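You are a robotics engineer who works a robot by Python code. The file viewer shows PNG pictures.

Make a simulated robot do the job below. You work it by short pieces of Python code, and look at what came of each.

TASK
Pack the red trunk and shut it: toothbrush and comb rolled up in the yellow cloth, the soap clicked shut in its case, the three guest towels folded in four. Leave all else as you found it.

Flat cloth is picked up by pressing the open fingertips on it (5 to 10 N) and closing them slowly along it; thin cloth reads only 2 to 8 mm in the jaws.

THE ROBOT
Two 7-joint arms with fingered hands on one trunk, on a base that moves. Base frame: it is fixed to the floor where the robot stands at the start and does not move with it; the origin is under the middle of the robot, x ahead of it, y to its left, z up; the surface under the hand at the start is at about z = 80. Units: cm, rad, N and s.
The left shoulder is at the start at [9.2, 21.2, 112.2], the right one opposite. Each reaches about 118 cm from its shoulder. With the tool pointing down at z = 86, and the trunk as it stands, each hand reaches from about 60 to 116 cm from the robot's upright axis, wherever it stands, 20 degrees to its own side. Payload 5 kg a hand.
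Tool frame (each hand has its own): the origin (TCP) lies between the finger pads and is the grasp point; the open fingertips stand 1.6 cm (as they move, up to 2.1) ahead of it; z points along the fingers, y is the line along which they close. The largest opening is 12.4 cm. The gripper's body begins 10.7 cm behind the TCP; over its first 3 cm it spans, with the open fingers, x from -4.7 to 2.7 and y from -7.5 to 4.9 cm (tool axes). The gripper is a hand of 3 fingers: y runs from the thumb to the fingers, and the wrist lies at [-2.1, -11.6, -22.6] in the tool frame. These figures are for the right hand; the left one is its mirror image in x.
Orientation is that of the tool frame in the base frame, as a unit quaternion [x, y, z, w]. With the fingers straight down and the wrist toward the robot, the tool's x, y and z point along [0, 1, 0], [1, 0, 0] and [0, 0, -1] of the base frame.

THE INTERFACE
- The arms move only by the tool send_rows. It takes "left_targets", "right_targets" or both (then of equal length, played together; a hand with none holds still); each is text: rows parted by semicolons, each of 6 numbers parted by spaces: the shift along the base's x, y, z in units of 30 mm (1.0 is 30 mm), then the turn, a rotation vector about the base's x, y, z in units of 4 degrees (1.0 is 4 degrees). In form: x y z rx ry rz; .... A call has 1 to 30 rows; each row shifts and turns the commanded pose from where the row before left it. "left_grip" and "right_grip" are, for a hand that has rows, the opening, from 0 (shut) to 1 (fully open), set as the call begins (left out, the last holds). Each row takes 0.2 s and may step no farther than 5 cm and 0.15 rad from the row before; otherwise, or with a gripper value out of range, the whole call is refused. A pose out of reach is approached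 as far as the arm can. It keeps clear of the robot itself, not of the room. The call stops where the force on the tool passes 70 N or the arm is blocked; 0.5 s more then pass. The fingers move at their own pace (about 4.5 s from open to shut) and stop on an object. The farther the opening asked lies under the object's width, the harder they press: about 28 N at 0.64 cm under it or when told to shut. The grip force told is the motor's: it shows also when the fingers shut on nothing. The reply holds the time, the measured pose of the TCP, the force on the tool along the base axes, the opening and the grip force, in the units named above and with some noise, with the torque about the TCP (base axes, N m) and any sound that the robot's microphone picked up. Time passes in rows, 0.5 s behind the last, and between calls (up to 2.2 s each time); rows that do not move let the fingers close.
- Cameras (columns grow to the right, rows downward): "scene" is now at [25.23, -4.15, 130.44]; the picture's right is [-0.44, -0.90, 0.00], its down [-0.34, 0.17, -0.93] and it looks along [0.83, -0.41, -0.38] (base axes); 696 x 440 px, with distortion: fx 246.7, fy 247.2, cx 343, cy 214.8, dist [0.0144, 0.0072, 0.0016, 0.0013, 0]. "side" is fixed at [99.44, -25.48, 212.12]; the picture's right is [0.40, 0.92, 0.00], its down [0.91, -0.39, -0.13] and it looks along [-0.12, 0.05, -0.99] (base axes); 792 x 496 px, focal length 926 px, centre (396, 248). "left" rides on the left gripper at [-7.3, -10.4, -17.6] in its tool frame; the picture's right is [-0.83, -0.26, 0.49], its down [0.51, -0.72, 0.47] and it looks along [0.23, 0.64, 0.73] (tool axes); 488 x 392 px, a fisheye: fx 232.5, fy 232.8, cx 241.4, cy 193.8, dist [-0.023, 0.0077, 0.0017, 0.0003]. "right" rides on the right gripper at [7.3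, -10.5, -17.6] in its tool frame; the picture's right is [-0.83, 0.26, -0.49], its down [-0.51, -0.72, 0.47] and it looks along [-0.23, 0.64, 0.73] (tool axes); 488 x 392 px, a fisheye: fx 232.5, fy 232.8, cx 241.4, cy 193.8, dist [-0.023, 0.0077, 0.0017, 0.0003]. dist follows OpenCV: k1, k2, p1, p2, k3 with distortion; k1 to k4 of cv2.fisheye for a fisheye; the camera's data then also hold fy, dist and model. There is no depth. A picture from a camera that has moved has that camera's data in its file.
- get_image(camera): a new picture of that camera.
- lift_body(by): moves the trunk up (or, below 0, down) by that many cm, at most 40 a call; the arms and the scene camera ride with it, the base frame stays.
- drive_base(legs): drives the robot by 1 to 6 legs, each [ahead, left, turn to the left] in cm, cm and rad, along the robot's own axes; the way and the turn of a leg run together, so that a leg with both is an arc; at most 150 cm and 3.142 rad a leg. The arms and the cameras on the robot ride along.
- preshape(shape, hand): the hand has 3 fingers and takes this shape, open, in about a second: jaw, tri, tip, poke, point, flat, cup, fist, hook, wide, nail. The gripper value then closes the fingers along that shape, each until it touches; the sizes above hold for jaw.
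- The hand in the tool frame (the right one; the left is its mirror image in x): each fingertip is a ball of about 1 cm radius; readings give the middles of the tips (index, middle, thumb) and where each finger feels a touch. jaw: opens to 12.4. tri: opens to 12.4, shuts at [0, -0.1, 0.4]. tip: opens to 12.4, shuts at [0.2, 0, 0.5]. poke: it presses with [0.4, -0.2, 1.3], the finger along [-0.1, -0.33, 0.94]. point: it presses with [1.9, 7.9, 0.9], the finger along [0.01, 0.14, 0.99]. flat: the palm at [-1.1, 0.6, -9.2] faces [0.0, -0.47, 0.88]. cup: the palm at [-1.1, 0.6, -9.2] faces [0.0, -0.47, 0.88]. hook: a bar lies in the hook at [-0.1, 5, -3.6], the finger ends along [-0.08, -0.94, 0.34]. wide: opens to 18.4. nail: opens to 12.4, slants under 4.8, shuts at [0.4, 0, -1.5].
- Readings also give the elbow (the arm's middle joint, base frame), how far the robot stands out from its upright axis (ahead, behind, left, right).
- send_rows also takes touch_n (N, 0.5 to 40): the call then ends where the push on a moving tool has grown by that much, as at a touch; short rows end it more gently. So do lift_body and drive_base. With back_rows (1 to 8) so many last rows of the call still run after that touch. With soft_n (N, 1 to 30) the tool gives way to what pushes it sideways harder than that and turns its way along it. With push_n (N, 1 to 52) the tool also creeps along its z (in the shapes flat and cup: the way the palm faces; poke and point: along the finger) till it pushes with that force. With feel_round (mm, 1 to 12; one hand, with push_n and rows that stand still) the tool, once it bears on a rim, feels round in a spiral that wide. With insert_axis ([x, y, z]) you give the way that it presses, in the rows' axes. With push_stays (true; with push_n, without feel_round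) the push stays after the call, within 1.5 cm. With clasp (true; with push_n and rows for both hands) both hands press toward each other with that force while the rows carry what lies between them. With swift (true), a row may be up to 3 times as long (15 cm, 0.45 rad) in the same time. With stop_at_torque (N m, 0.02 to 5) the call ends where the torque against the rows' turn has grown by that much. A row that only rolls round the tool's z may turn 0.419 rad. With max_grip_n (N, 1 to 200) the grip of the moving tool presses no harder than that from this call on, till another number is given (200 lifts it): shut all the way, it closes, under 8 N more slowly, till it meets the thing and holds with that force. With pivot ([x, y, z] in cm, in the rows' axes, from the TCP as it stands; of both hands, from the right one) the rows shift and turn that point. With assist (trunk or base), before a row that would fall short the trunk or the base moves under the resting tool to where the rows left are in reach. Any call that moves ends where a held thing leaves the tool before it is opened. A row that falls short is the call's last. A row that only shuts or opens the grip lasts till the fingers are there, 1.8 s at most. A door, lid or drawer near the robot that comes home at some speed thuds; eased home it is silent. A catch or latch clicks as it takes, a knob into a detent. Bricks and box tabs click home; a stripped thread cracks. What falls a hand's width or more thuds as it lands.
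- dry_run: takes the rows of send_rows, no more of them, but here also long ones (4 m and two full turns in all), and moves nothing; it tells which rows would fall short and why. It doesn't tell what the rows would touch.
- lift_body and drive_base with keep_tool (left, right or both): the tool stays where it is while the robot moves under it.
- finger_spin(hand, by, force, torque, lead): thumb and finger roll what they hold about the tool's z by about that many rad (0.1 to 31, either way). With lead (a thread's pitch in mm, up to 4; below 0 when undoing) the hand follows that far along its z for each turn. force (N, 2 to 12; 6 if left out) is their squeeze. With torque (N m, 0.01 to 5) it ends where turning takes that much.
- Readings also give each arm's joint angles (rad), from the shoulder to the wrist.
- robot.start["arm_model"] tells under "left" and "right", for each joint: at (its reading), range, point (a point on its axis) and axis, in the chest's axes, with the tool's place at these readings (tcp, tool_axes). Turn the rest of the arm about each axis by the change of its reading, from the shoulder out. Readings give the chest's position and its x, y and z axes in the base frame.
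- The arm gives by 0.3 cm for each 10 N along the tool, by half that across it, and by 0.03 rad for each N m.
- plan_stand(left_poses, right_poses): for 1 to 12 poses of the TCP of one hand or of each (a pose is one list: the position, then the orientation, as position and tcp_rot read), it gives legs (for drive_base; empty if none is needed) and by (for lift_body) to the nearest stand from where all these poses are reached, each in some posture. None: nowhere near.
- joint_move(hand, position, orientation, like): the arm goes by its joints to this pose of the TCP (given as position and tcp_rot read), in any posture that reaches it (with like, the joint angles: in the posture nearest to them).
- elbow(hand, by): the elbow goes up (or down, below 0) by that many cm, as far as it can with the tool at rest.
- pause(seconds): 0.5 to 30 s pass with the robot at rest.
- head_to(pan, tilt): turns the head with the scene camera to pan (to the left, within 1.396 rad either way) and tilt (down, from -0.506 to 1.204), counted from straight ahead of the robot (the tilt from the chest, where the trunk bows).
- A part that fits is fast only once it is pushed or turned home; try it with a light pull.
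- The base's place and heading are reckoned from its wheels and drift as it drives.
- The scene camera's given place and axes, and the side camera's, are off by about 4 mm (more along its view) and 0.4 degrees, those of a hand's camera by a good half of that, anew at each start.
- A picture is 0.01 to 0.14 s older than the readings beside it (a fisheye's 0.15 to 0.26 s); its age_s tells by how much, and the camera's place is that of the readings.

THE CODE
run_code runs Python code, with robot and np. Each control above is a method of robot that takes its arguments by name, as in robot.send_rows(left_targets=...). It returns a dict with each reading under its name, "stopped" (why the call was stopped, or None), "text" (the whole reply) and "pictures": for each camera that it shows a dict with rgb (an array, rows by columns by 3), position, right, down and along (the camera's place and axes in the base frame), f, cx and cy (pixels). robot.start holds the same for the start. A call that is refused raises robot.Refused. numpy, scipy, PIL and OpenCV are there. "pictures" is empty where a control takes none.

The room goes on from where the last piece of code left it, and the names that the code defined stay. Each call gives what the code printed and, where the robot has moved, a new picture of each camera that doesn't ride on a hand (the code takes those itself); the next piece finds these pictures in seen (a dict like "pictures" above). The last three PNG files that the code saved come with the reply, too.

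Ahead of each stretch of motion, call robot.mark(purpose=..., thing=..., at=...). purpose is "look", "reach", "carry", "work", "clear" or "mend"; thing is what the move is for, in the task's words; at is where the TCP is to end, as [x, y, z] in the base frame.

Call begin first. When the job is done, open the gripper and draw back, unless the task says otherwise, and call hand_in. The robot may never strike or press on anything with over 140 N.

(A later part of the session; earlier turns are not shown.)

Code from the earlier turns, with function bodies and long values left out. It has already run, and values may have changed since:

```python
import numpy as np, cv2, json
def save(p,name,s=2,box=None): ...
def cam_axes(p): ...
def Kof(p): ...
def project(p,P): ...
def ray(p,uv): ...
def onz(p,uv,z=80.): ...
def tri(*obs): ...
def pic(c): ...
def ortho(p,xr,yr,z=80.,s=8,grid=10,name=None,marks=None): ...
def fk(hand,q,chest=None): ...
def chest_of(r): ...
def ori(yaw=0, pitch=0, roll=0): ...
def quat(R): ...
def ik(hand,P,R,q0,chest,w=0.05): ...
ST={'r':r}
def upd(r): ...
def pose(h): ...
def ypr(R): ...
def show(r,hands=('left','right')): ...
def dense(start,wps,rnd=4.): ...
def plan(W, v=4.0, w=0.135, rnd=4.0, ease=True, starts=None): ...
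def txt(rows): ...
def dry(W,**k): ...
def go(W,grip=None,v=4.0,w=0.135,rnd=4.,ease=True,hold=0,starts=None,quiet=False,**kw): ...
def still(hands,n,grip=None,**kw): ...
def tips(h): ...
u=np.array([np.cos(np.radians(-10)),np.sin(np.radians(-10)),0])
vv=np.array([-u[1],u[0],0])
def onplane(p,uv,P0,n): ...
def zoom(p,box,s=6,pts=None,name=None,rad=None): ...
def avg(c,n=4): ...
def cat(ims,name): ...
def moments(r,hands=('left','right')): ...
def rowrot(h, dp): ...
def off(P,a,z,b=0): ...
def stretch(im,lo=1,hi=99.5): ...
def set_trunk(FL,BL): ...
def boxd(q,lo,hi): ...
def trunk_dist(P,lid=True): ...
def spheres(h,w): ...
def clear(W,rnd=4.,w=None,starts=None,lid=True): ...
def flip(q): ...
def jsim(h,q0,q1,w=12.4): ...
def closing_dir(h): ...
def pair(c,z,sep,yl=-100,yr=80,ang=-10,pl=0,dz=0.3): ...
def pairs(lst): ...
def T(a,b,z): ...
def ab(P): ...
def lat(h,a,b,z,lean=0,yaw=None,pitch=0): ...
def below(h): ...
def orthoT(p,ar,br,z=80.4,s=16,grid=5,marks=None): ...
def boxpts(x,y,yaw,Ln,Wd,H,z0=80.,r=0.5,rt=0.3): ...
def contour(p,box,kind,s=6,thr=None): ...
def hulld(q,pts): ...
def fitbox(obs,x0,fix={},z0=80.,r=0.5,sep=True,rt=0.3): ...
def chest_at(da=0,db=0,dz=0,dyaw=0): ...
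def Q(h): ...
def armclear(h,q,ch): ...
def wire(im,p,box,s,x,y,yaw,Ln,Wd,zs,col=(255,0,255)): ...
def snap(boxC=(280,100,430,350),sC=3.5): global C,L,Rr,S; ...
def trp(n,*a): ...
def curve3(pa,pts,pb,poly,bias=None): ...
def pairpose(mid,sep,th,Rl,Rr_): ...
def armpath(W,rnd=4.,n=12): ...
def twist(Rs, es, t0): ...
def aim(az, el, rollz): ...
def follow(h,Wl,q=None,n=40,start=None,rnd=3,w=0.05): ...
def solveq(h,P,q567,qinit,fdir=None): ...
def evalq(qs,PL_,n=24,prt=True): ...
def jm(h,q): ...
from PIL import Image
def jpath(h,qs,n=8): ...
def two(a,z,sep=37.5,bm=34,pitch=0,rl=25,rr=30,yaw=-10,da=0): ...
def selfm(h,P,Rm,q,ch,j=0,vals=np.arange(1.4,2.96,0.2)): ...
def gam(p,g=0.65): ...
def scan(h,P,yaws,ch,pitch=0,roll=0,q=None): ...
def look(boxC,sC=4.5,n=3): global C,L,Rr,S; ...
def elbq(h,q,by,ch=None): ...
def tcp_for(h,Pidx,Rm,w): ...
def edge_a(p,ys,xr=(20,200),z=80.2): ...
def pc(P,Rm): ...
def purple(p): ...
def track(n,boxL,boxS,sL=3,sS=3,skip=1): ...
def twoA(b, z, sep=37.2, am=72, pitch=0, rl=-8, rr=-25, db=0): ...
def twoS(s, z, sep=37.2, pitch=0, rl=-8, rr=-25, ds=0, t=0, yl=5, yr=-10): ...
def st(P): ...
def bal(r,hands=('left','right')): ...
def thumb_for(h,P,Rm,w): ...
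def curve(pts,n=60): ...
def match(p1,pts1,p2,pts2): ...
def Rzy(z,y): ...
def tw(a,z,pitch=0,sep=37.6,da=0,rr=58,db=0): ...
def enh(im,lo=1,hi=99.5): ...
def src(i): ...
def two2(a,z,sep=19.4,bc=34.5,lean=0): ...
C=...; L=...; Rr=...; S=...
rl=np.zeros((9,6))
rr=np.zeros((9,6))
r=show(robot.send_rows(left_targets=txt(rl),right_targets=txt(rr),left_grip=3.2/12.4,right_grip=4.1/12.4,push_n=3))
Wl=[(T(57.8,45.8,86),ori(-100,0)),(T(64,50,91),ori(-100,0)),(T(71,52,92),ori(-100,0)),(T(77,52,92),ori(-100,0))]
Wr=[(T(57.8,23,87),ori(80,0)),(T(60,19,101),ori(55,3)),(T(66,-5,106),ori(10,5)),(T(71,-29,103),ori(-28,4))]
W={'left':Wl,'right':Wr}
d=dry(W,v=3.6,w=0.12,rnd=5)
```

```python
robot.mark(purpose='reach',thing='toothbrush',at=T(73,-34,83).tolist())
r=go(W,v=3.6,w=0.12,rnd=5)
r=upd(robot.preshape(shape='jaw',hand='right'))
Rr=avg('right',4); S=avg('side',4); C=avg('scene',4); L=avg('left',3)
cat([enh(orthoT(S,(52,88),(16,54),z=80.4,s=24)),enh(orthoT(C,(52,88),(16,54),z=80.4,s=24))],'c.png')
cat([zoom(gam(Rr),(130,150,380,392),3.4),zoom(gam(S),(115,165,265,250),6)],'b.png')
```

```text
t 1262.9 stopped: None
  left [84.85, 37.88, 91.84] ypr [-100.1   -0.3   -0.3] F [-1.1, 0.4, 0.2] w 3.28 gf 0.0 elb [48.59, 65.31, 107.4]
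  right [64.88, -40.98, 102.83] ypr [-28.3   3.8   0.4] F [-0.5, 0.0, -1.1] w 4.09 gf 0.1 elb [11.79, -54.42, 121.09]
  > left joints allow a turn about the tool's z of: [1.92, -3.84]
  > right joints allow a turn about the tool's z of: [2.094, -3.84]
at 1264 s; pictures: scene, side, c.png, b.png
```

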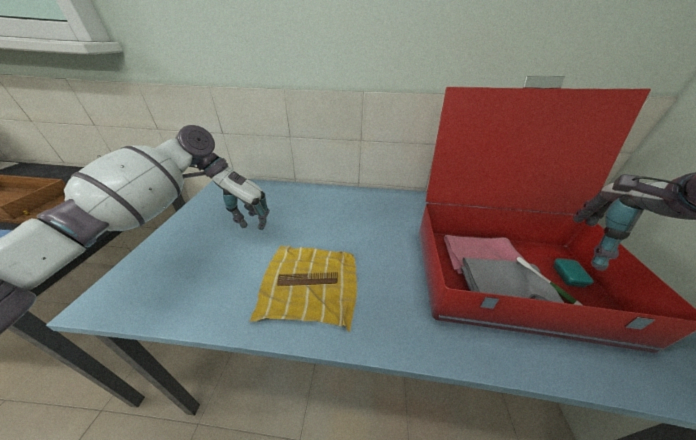

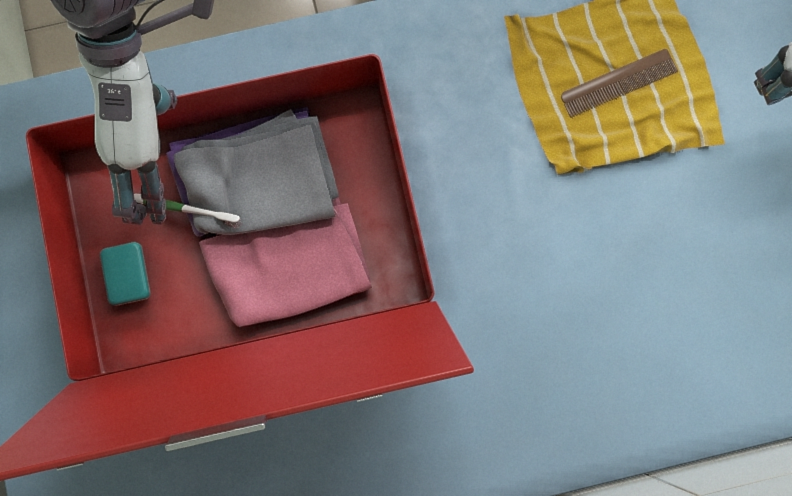

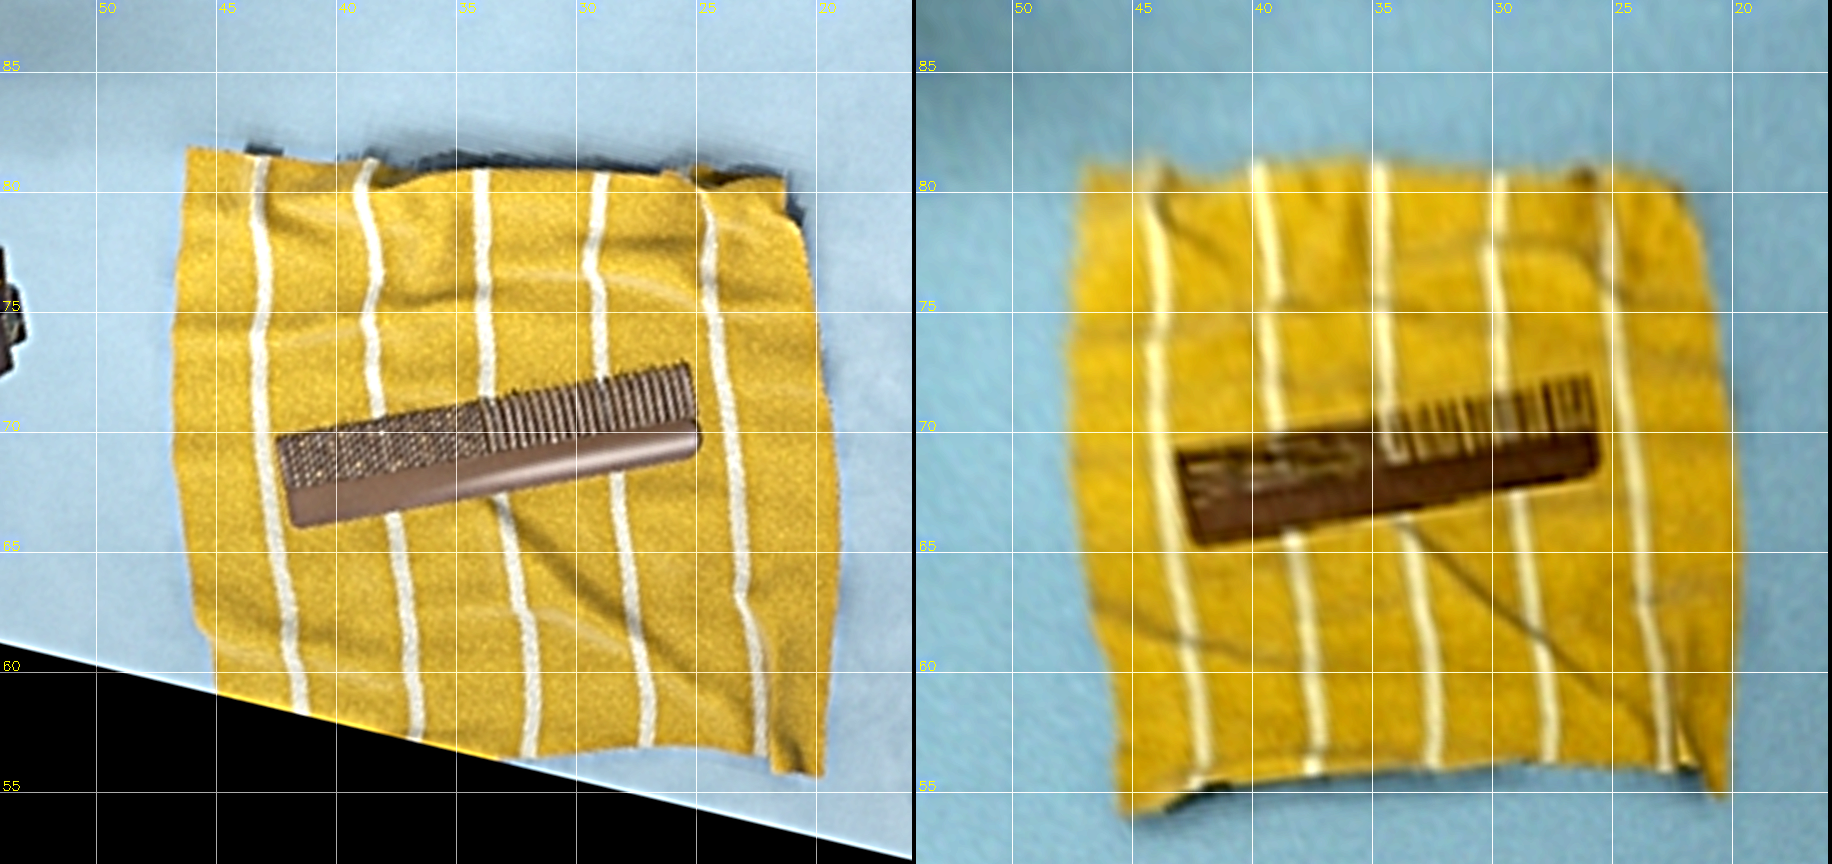

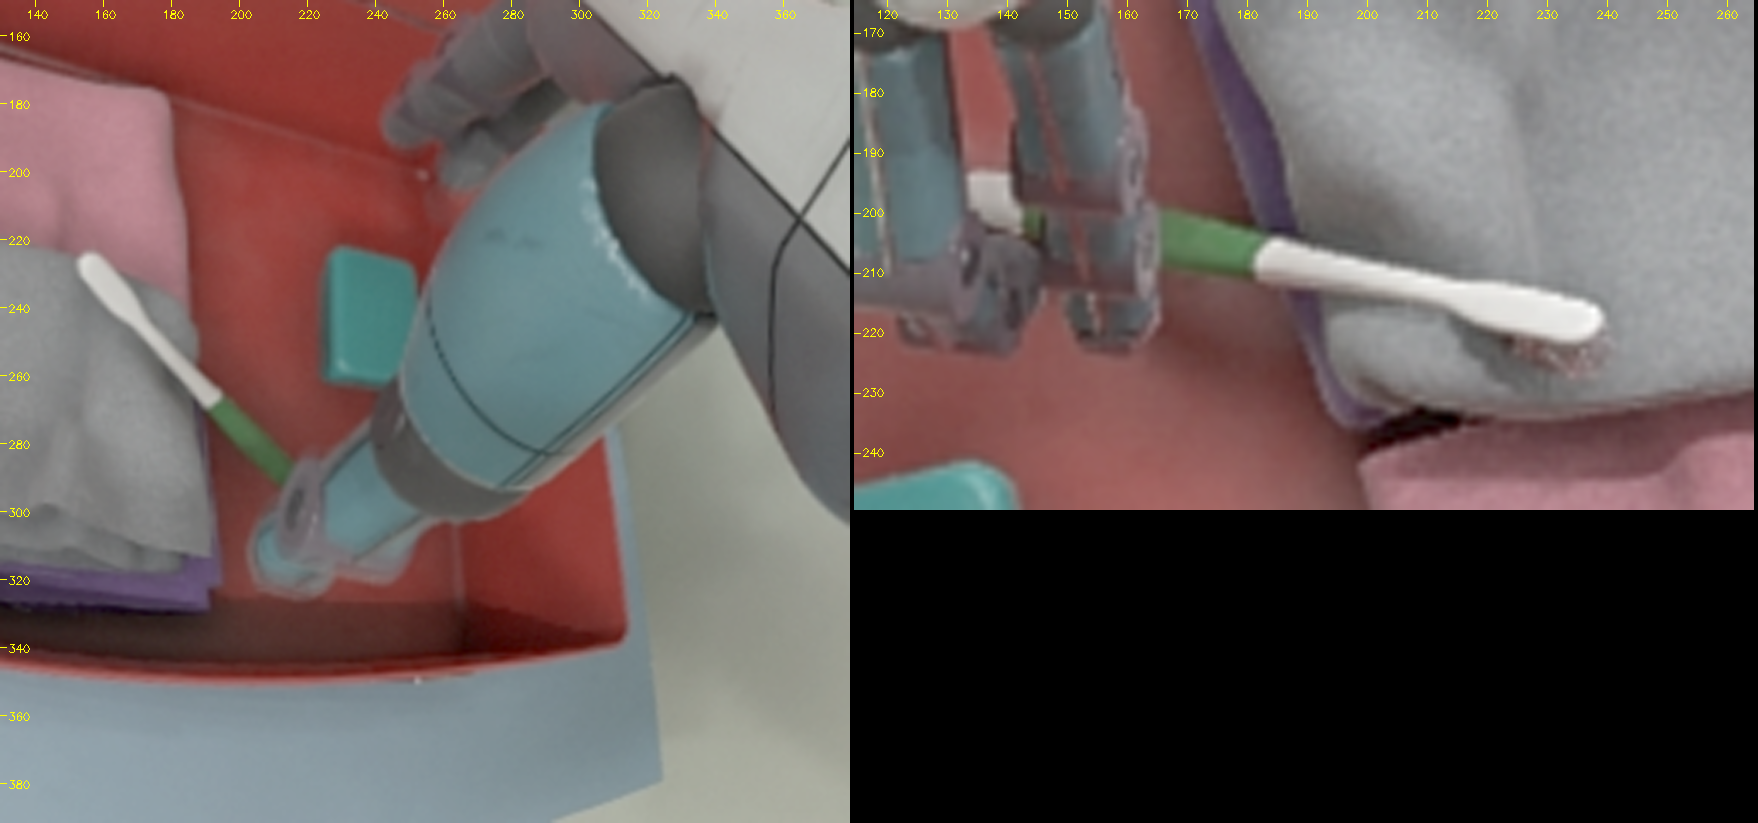

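```python
zoom(gam(C),(505,248,590,312),12,name='a.png')
Ph=trp('head',(Rr,(155.5,226.5)),(S,(237.5,217.8)))
Pm=trp('mid',(Rr,(193,267.3)),(S,(182,207.5)))
Ph2=trp('head C',(Rr,(155.5,226.5)),(C,(517,258)))
Pm2=trp('mid C',(Rr,(193,267.3)),(C,(549.5,282.5)))
Pe=np.ravel(onz(S,(132,197),81.2)); print('end S',ab(Pe))
d=(Ph-Pm)/np.linalg.norm(Ph-Pm); print(d@u,d@vv,d[2],np.linalg.norm(Ph-Pm),np.linalg.norm(Ph-Pe))
```

```text
head [ 77.8 -23.4] 88.5 [0.58 0.58]
mid [ 73.9 -31.2] 84.3 [0.64 0.64]
head C [ 77.5 -23. ] 88.6 [0.27 0.27]
mid C [ 73.7 -30.7] 84.5 [0.39 0.39]
end S [ 69.9 -39.1]
0.40294559863830604 0.803437109782053 0.4383191247973084 9.673462065542749 19.010431361687306
at 1264 s; pictures: a.png
```

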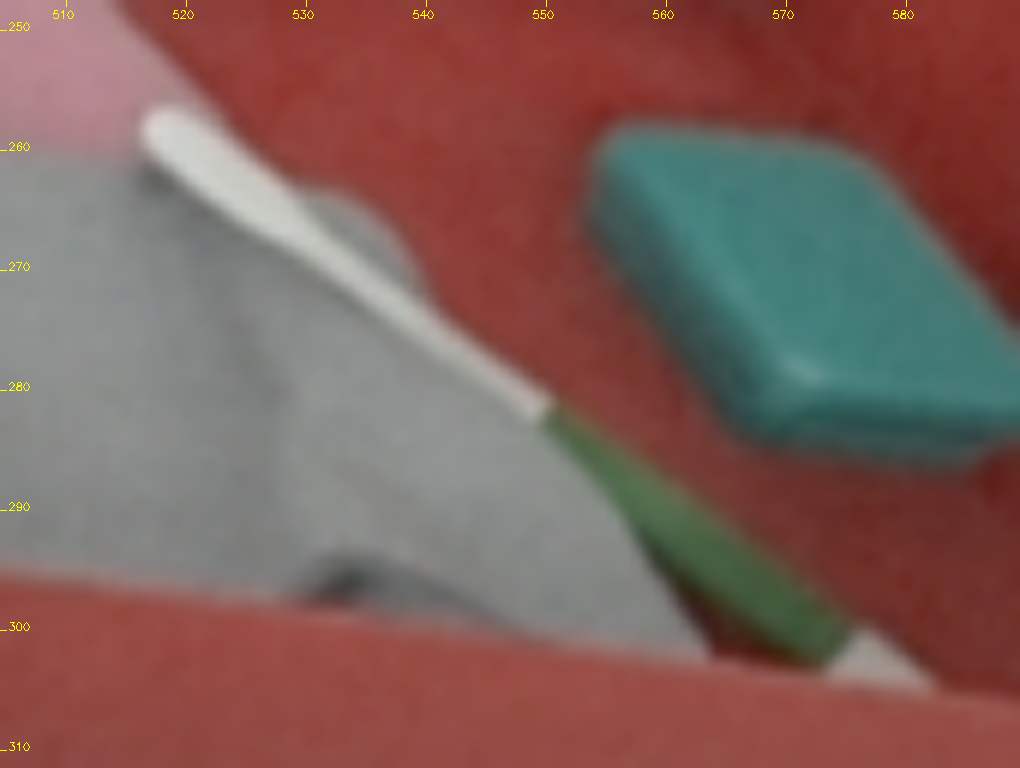

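```python
xb=T(.41,.82,.39); xb/=np.linalg.norm(xb); yh=T(.894,-.447,0); yh/=np.linalg.norm(yh); zb=np.cross(xb,yh)
t=np.radians(8); yb=yh*np.cos(t)+zb*np.sin(t); Rb=np.c_[xb,yb,np.cross(xb,yb)]; print(ypr(Rb),np.linalg.det(Rb),Rb[:,2].round(2))
G=T(71.75,-34.6,82.95); Pg=G-0.4*Rb[:,2]
W={'right':[(Pg-11*Rb[:,2]+T(1,2,0),ori(-33,-3,12)),(Pg-4.5*Rb[:,2],Rb)]}
W2={'right':W['right']+[(Pg,Rb)]}
print(clear(W,w=9),clear(W2,w=3),armpath(W2)); d=dry(W2); print(follow('right',W2['right'],n=4).round(1))
if 'every row' in d['text']:
    r=go(W,grip={'right':3.0},v=1.0,w=0.06,rnd=3,hold=1)
    Rr=avg('right',4); S=avg('side',3); C=avg('scene',3)
    line=np.array([G+xb*s for s in (-4.5,-2,0,2,4.8,9,14)])
    cat([zoom(gam(Rr),(140,170,320,340),5,pts=line),zoom(gam(C),(500,235,610,320),8,pts=line)],'b.png')
```

```text
[-33.4  -7.4  23.2] 1.0000000000000002 [ 0.12  0.39 -0.91]
{'right': (2.8, 8, 2.0)} {'right': (2.6, 8, 2.24)} {'right': (4.8, np.float64(3.0), 0.0, [9.0, -54.0, 119.0], [1.6, 1.5, -1.4, 1.8, 1.3, -0.6, 1.0])}
8 rows: every row is in reach
right fingertips at the last pose, as now bent (base frame): [[71.0, -49.9, 82.4], [69.6, -51.5, 81.4], [58.6, -42.7, 84.1]]
[[  0.    1.8   1.4  -1.2   2.1   1.   -1.3   1.1   0.   11.8 -54.4 121.1]
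 [  1.    1.7   1.5  -1.3   1.9   1.1  -0.9   1.    0.    8.6 -54.5 120.8]
 [  2.    1.6   1.5  -1.4   1.8   1.3  -0.7   1.    0.    8.  -54.5 120.3]
 [  3.    1.6   1.5  -1.4   1.8   1.3  -0.6   1.    0.    9.5 -54.4 119. ]]
t 1268.3 stopped: None
  right [64.1, -48.56, 87.45] ypr [-33.5  -7.3  22.9] F [-0.4, -0.3, -1.1] w 2.99 gf 0.0 elb [7.91, -54.5, 120.09]
  > right joints allow a turn about the tool's z of: [2.443, -0.349]
at 1268 s; pictures: scene, side, b.png
```

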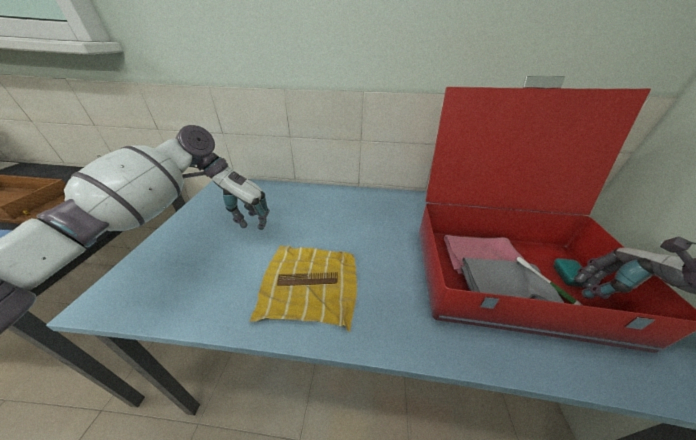

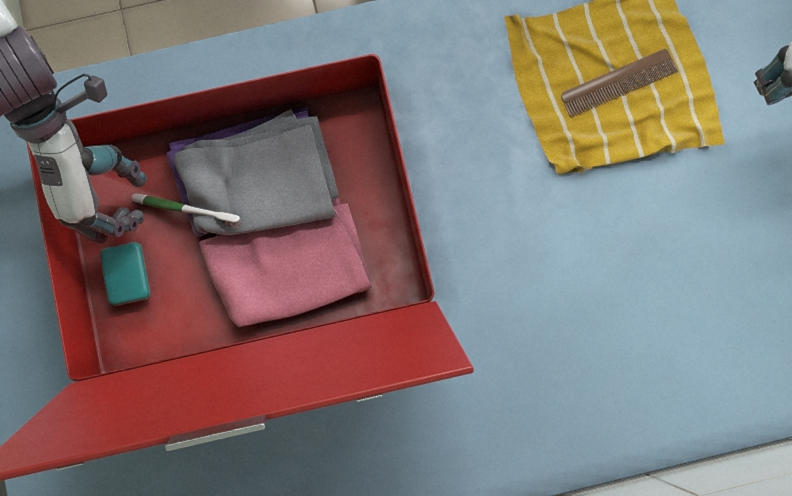

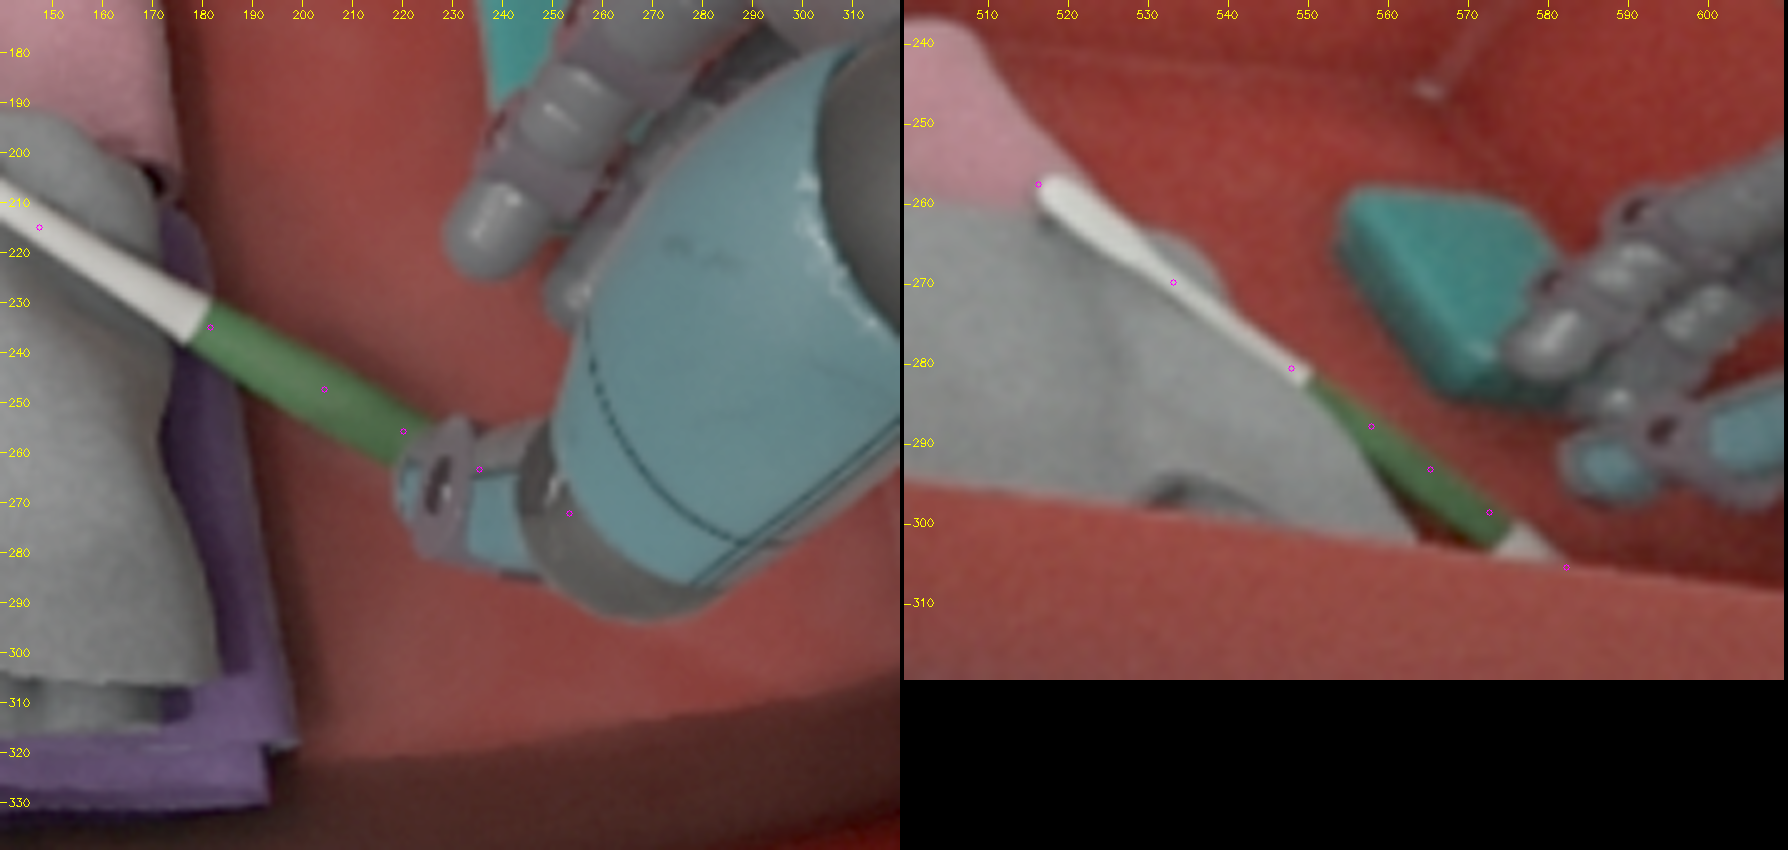

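```python
r=go({'right':[(Pg,Rb)]},v=0.7,touch_n=2.5)
r=still(('right',),8,grip={'right':0},max_grip_n=7)
if 0.6<r['right_gripper_width']<2.2:
    robot.mark(purpose='carry',thing='toothbrush',at=T(70,30,82).tolist())
    p,_=pose('right')
    r=go({'right':[(p+T(0.3,0,6),Rb)]},v=1.0)
Rr=avg('right',3); C=avg('scene',3)
cat([zoom(gam(Rr),(90,150,320,340),4),zoom(gam(C),(500,220,620,320),7.5)],'b.png')
```

```text
t 1270.7 stopped: None
  right [64.61, -46.68, 83.28] ypr [-33.4  -7.6  23.3] F [-0.3, -0.2, -1.2] w 2.99 gf 0.1 elb [9.5, -54.39, 119.2]
  > right joints allow a turn about the tool's z of: [2.443, -0.175]
t 1273.6 stopped: None
  right [64.59, -46.7, 83.32] ypr [-33.4  -7.6  23.3] F [-0.4, -0.4, -0.6] w 0.58 gf 6.8 elb [9.5, -54.39, 119.2]
  > left_mean force: [-0.78, 0.05, -0.03]
  > right_mean force: [-0.39, -0.33, -0.82]
  > right_touch: [[0.86, 0.43, 0.49], [-1.34, 0.06, 0.7], [-0.01, -0.84, 0.76]]
  > right joints allow a turn about the tool's z of: [2.443, -0.175]
at 1274 s; pictures: scene, side, b.png
```

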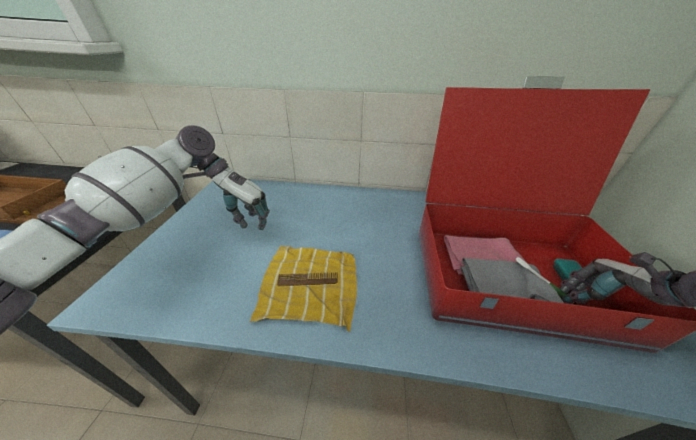

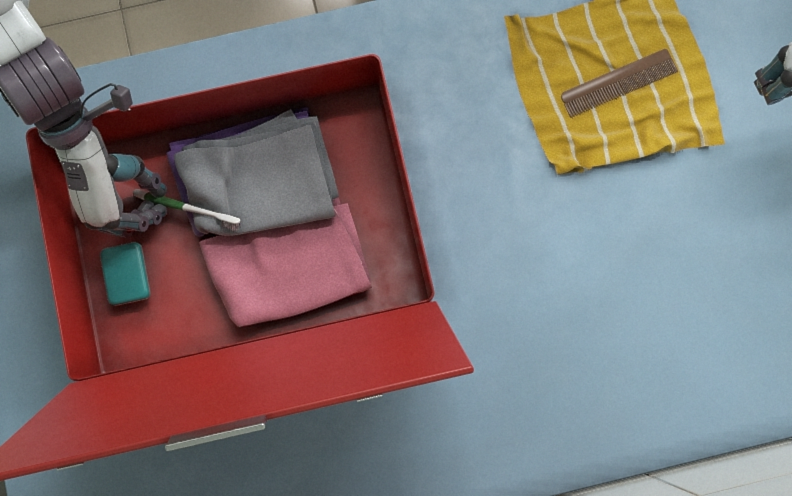

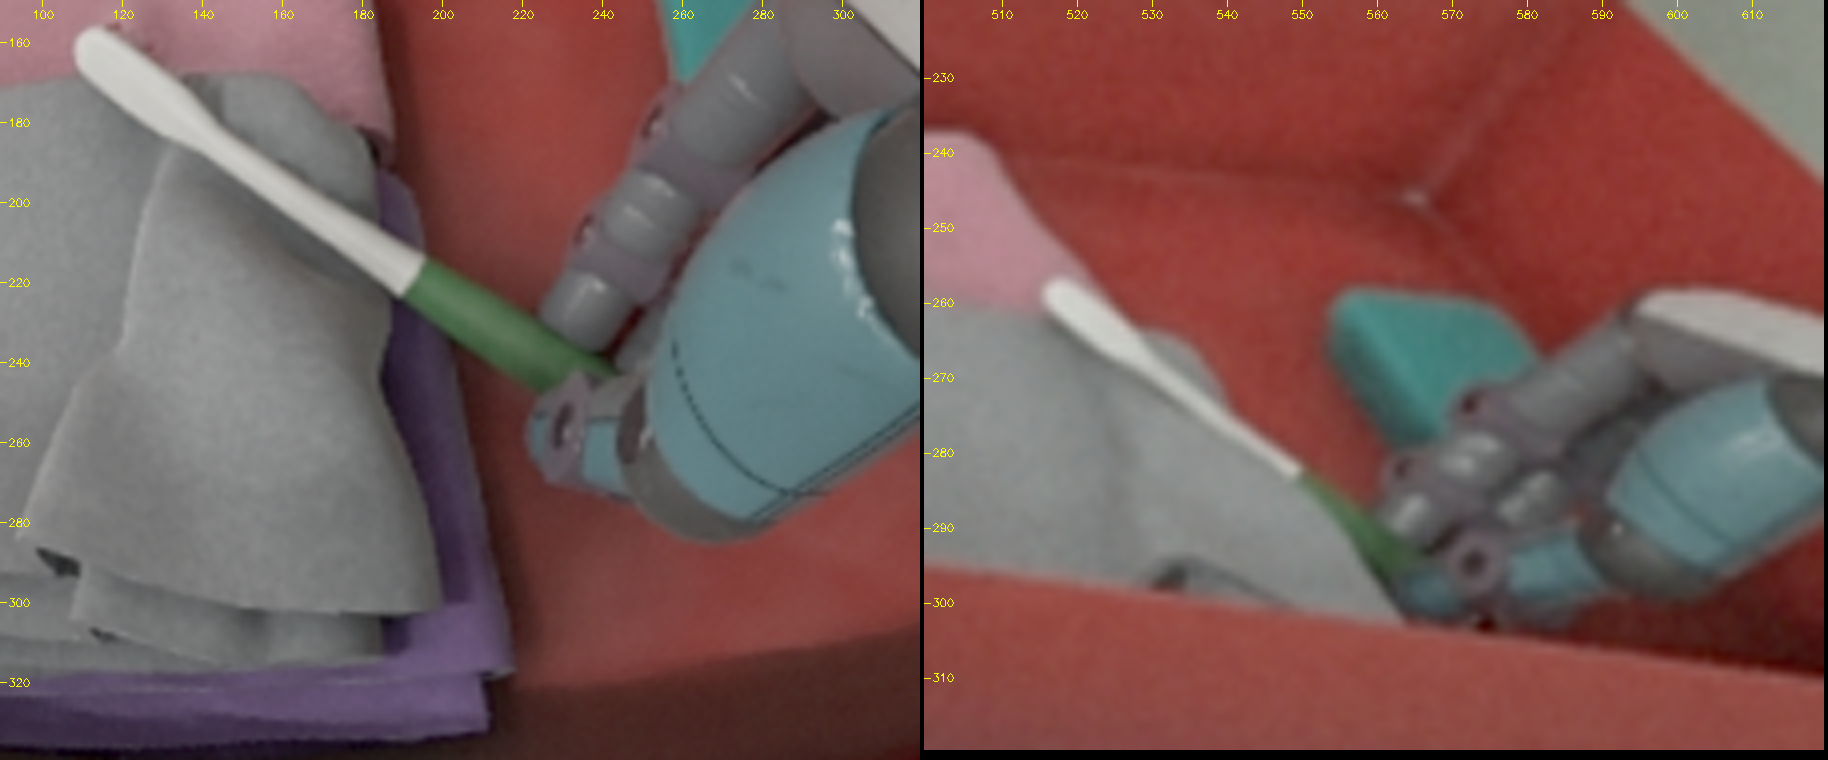

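```python
robot.mark(purpose='carry',thing='toothbrush',at=T(70,30,82.5).tolist())
p,_=pose('right')
r=go({'right':[(p+T(0.3,0,5),Rb)]},v=1.0)
Rr=avg('right',2); a=zoom(gam(Rr),(90,140,320,340),3)
if r['right_gripper_width']>0.3 and not r['stopped']:
    Wr=[(T(71,-32,101),ori(-28,-4,15)),(T(70,-3,104),ori(-12,0,5)),(T(69.5,24,100),ori(-3,0,0)),(T(69.5,29,88),ori(-2,0,0))]
    W={'right':Wr}; print(clear(W,w=1,rnd=6),armpath(W)); d=dry(W,v=3.2,rnd=6); print(follow('right',Wr,n=4).round(1))
    if 'every row' in d['text']:
        r=go(W,v=3.2,rnd=6,hold=1)
Rr=avg('right',3); C=avg('scene',4); S=avg('side',3); L=avg('left',3)
cat([a,zoom(gam(Rr),(90,140,320,340),4)],'b.png')
cat([zoom(gam(C),(250,220,370,330),6),zoom(gam(S),(500,0,730,180),3.6)],'c.png')
```

```text
t 1275.4 stopped: None
  right [64.79, -46.7, 88.3] ypr [-33.4  -7.1  23.5] F [-0.3, -0.2, -1.4] w 0.43 gf 7.1 elb [8.41, -54.5, 120.21]
  > right_touch: [[0.91, 0.27, 0.56], [-1.44, 0.1, 0.7], [-0.1, -0.91, 0.69]]
  > right joints allow a turn about the tool's z of: [2.443, -0.349]
{'right': (4.2, 10, 0.0)} {'right': (9.7, np.float64(0.0), 0.0, [50.0, -28.0, 113.0], [1.8, 0.4, -1.6, 1.9, 0.7, -1.5, 1.5])}
27 rows: every row is in reach
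right fingertips at the last pose, as now bent (base frame): [[74.7, 17.3, 87.5], [74.4, 15.0, 87.5], [71.8, 16.6, 87.6]]
[[  0.    1.6   1.5  -1.4   1.8   1.3  -0.7   1.    0.    8.4 -54.5 120.2]
 [  1.3   1.8   1.4  -1.3   2.1   1.2  -1.1   1.    0.   12.9 -54.3 121. ]
 [  2.7   2.3   0.7  -1.8   2.1   1.   -1.3   1.5   0.   42.5 -39.7 129.4]
 [  4.    2.1   0.4  -1.8   1.9   0.8  -1.3   1.6   0.   51.9 -26.9 121.9]]
t 1281.2 stopped: None
  right [73.56, 16.51, 87.9] ypr [-2.4  0.  -0.2] F [0.0, -0.1, -1.4] w 0.41 gf 7.1 elb [49.7, -27.71, 110.1]
  > right_touch: [[0.98, 0.39, 0.7], [-1.53, 0.24, 0.75], [-0.16, -0.89, 0.73]]
  > right joints allow a turn about the tool's z of: [1.745, -4.189]
at 1281 s; pictures: scene, side, b.png, c.png
```

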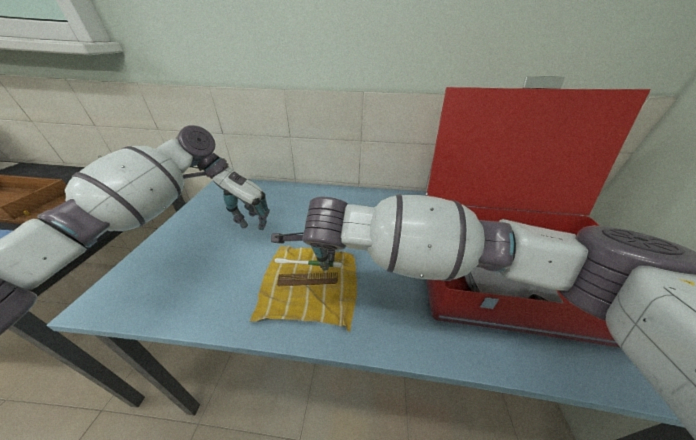

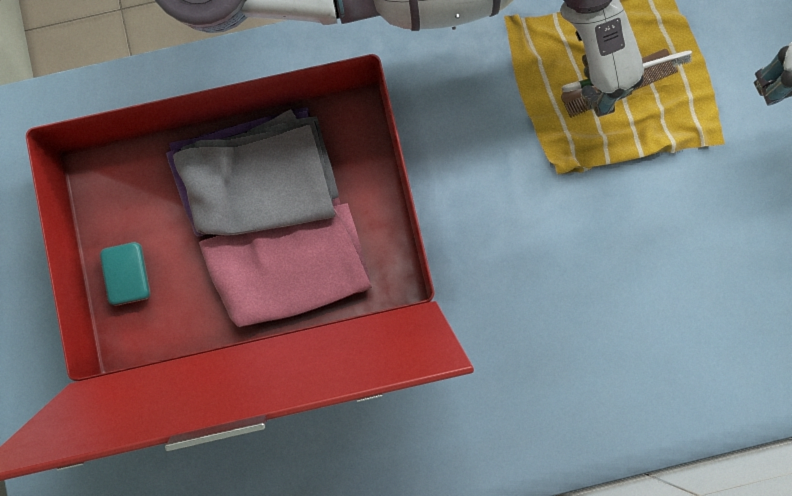

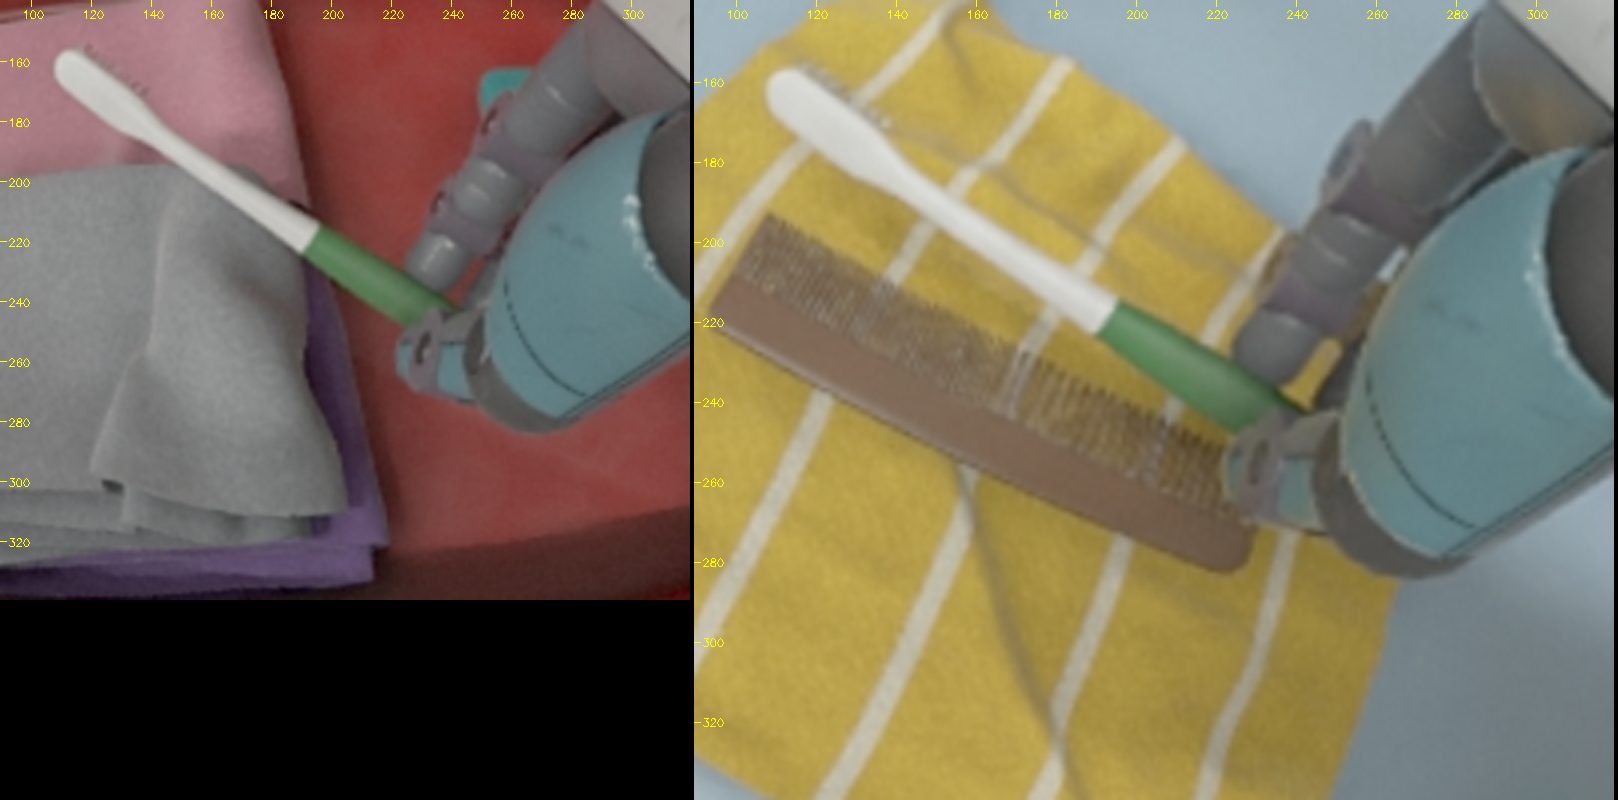

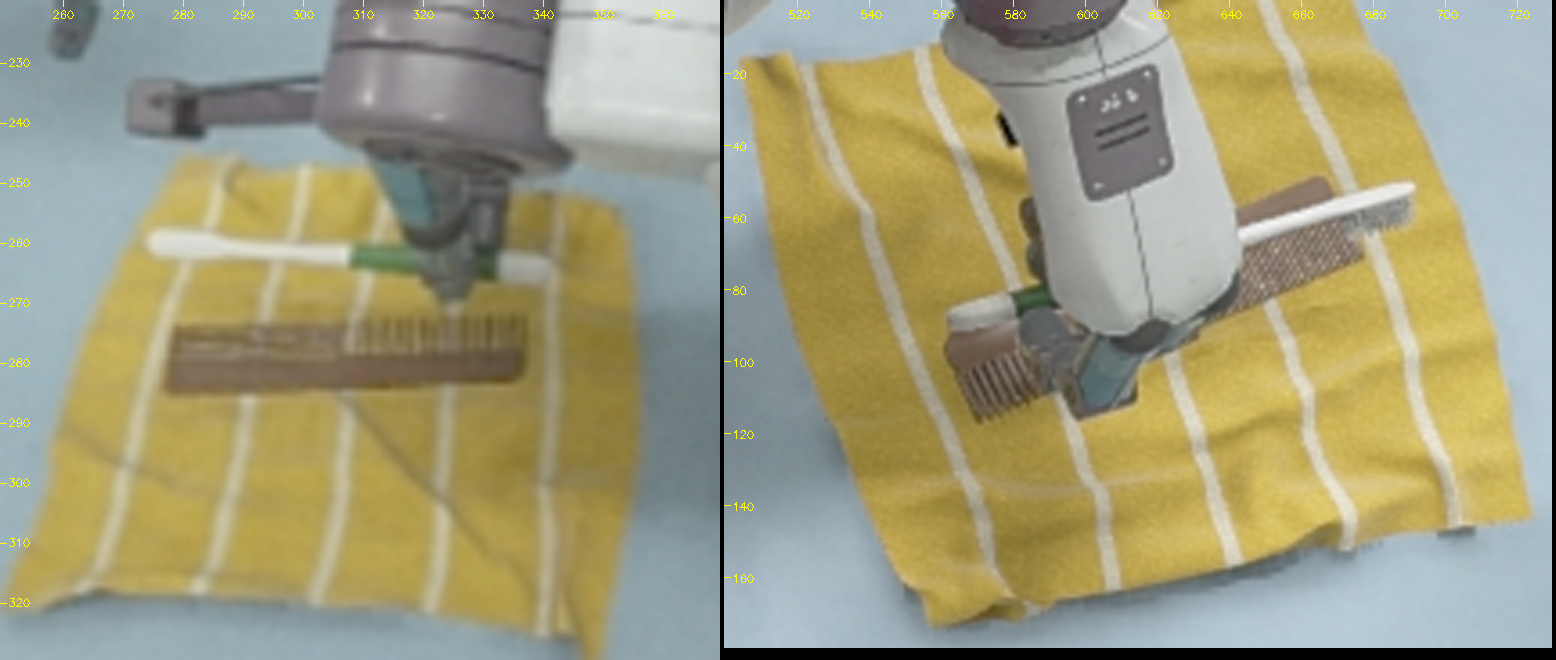

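```python
Ph=trp('head S+C',(S,(691,52)),(C,(274,260)))
Pe=trp('end S+C',(S,(561.5,87.5)),(C,(343.5,264.5)))
Ph_=trp('head R+C',(Rr,(108.5,160)),(C,(274,260)))
Pm_=trp('mid R+C',(Rr,(192.5,219)),(C,(308,262.3)))
for nm,uvS,uvC,uvR in [('comb teeth +b',(677,71),(278.5,273.5),(107.5,193)),('comb spine +b',(665.5,48.5),(276.7,285),(92.5,219)),('comb spine -b',(561,94),(337.3,282.5),(227,284))]:
    print(nm,ab(np.ravel(onz(S,uvS,80.6))),ab(np.ravel(onz(C,uvC,80.6))),ab(np.ravel(onz(Rr,uvR,80.9))))
print(ab(pose('right')[0]),pose('right')[0][2])
```

```text
head S+C [69.  43.2] 86.5 [0.38 0.38]
end S+C [69.9 23.7] 86.8 [0.03 0.03]
head R+C [67.4 42.8] 88.6 [0.21 0.21]
mid R+C [69.5 33.9] 86.4 [0.19 0.19]
comb teeth +b [69.8 42.4] [69.2 43.3] [68.2 43.6]
comb spine +b [66.1 41.6] [65.2 42.4] [64.6 42.8]
comb spine -b [69.2 24.9] [68.4 25.3] [67.9 26.2]
[69.6 29. ] 87.9
at 1281 s; pictures: none, as the robot has not moved
```

```python
Rp=ori(5.4,0,0)
r=go({'right':[(T(70.2,29,84.0),Rp)]},v=1.0,w=0.05,quiet=True)
r=go({'right':[(T(70.2,29,82.5),Rp)]},v=0.25,ease=False,touch_n=1.5)
robot.mark(purpose='clear',thing='toothbrush',at=T(72,27,90).tolist())
r=still(('right',),5,grip={'right':2.3})
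p,_=pose('right')
Wr=[(p+[0,0,5],Rp),(T(75,23,93),ori(40,2)),(T(78,19,93),ori(76,0))]
print(clear({'right':Wr},w=12),armpath({'right':Wr})); print(follow('right',Wr,n=4).round(1))
robot.mark(purpose='reach',thing='far hem of the yellow cloth',at=T(78,24,82).tolist())
r=go({'right':Wr},v=2.5,w=0.12,rnd=3)
r=upd(robot.preshape(shape='tip',hand='right'))
Rr=avg('right',3); S=avg('side',4); C=avg('scene',4); L=avg('left',3)
cat([enh(orthoT(S,(52,88),(16,54),z=80.4,s=24)),enh(orthoT(C,(52,88),(16,54),z=80.4,s=24))],'c.png')
cat([enh(orthoT(L,(60,88),(16,54),z=80.4,s=24)),enh(orthoT(Rr,(60,88),(16,54),z=80.7,s=24))],'b.png')
```

```text
t 1284.6 stopped: None
  right [74.2, 16.3, 82.52] ypr [ 5.2  0.4 -0.1] F [-0.1, -0.1, -0.9] w 0.41 gf 6.6 elb [48.3, -28.7, 107.79]
  > right_touch: [[1.02, 0.44, 0.76], [-1.48, 0.19, 0.71], [0.02, -0.81, 0.72]]
  > right joints allow a turn about the tool's z of: [1.92, -4.014]
t 1286.8 stopped: None
  right [74.19, 16.29, 82.5] ypr [ 5.3  0.4 -0.1] F [-0.2, -0.3, -0.8] w 2.26 gf 0.0 elb [48.3, -28.7, 107.79]
  > left_mean force: [-0.67, 0.18, -0.13]
  > right_mean force: [-0.08, -0.21, -0.87]
  > right joints allow a turn about the tool's z of: [1.92, -4.014]
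{'right': (3.3, 9, 0.0)} {'right': (7.6, np.float64(0.0), 0.0, [46.0, -35.0, 114.0], [1.8, 0.6, -1.4, 1.5, 1.7, -1.1, -0.6])}
[[  0.    1.7   0.4  -1.6   1.9   0.6  -1.3   1.3   0.   48.3 -28.7 107.8]
 [  1.    1.8   0.4  -1.5   1.9   0.7  -1.4   1.3   0.   48.8 -29.3 110.3]
 [  2.    1.8   0.6  -1.4   1.8   1.1  -1.    0.4   0.   44.7 -36.5 113.3]
 [  3.    1.8   0.6  -1.4   1.5   1.7  -1.1  -0.6   0.   45.8 -35.4 114.2]]
t 1290.1 stopped: None
  right [80.11, 5.21, 93.02] ypr [76. -0.  0.] F [-0.2, -0.4, -1.4] w 2.26 gf 0.0 elb [45.9, -35.5, 115.01]
  > right joints allow a turn about the tool's z of: [3.316, -2.443]
at 1291 s; pictures: scene, side, c.png, b.png
```

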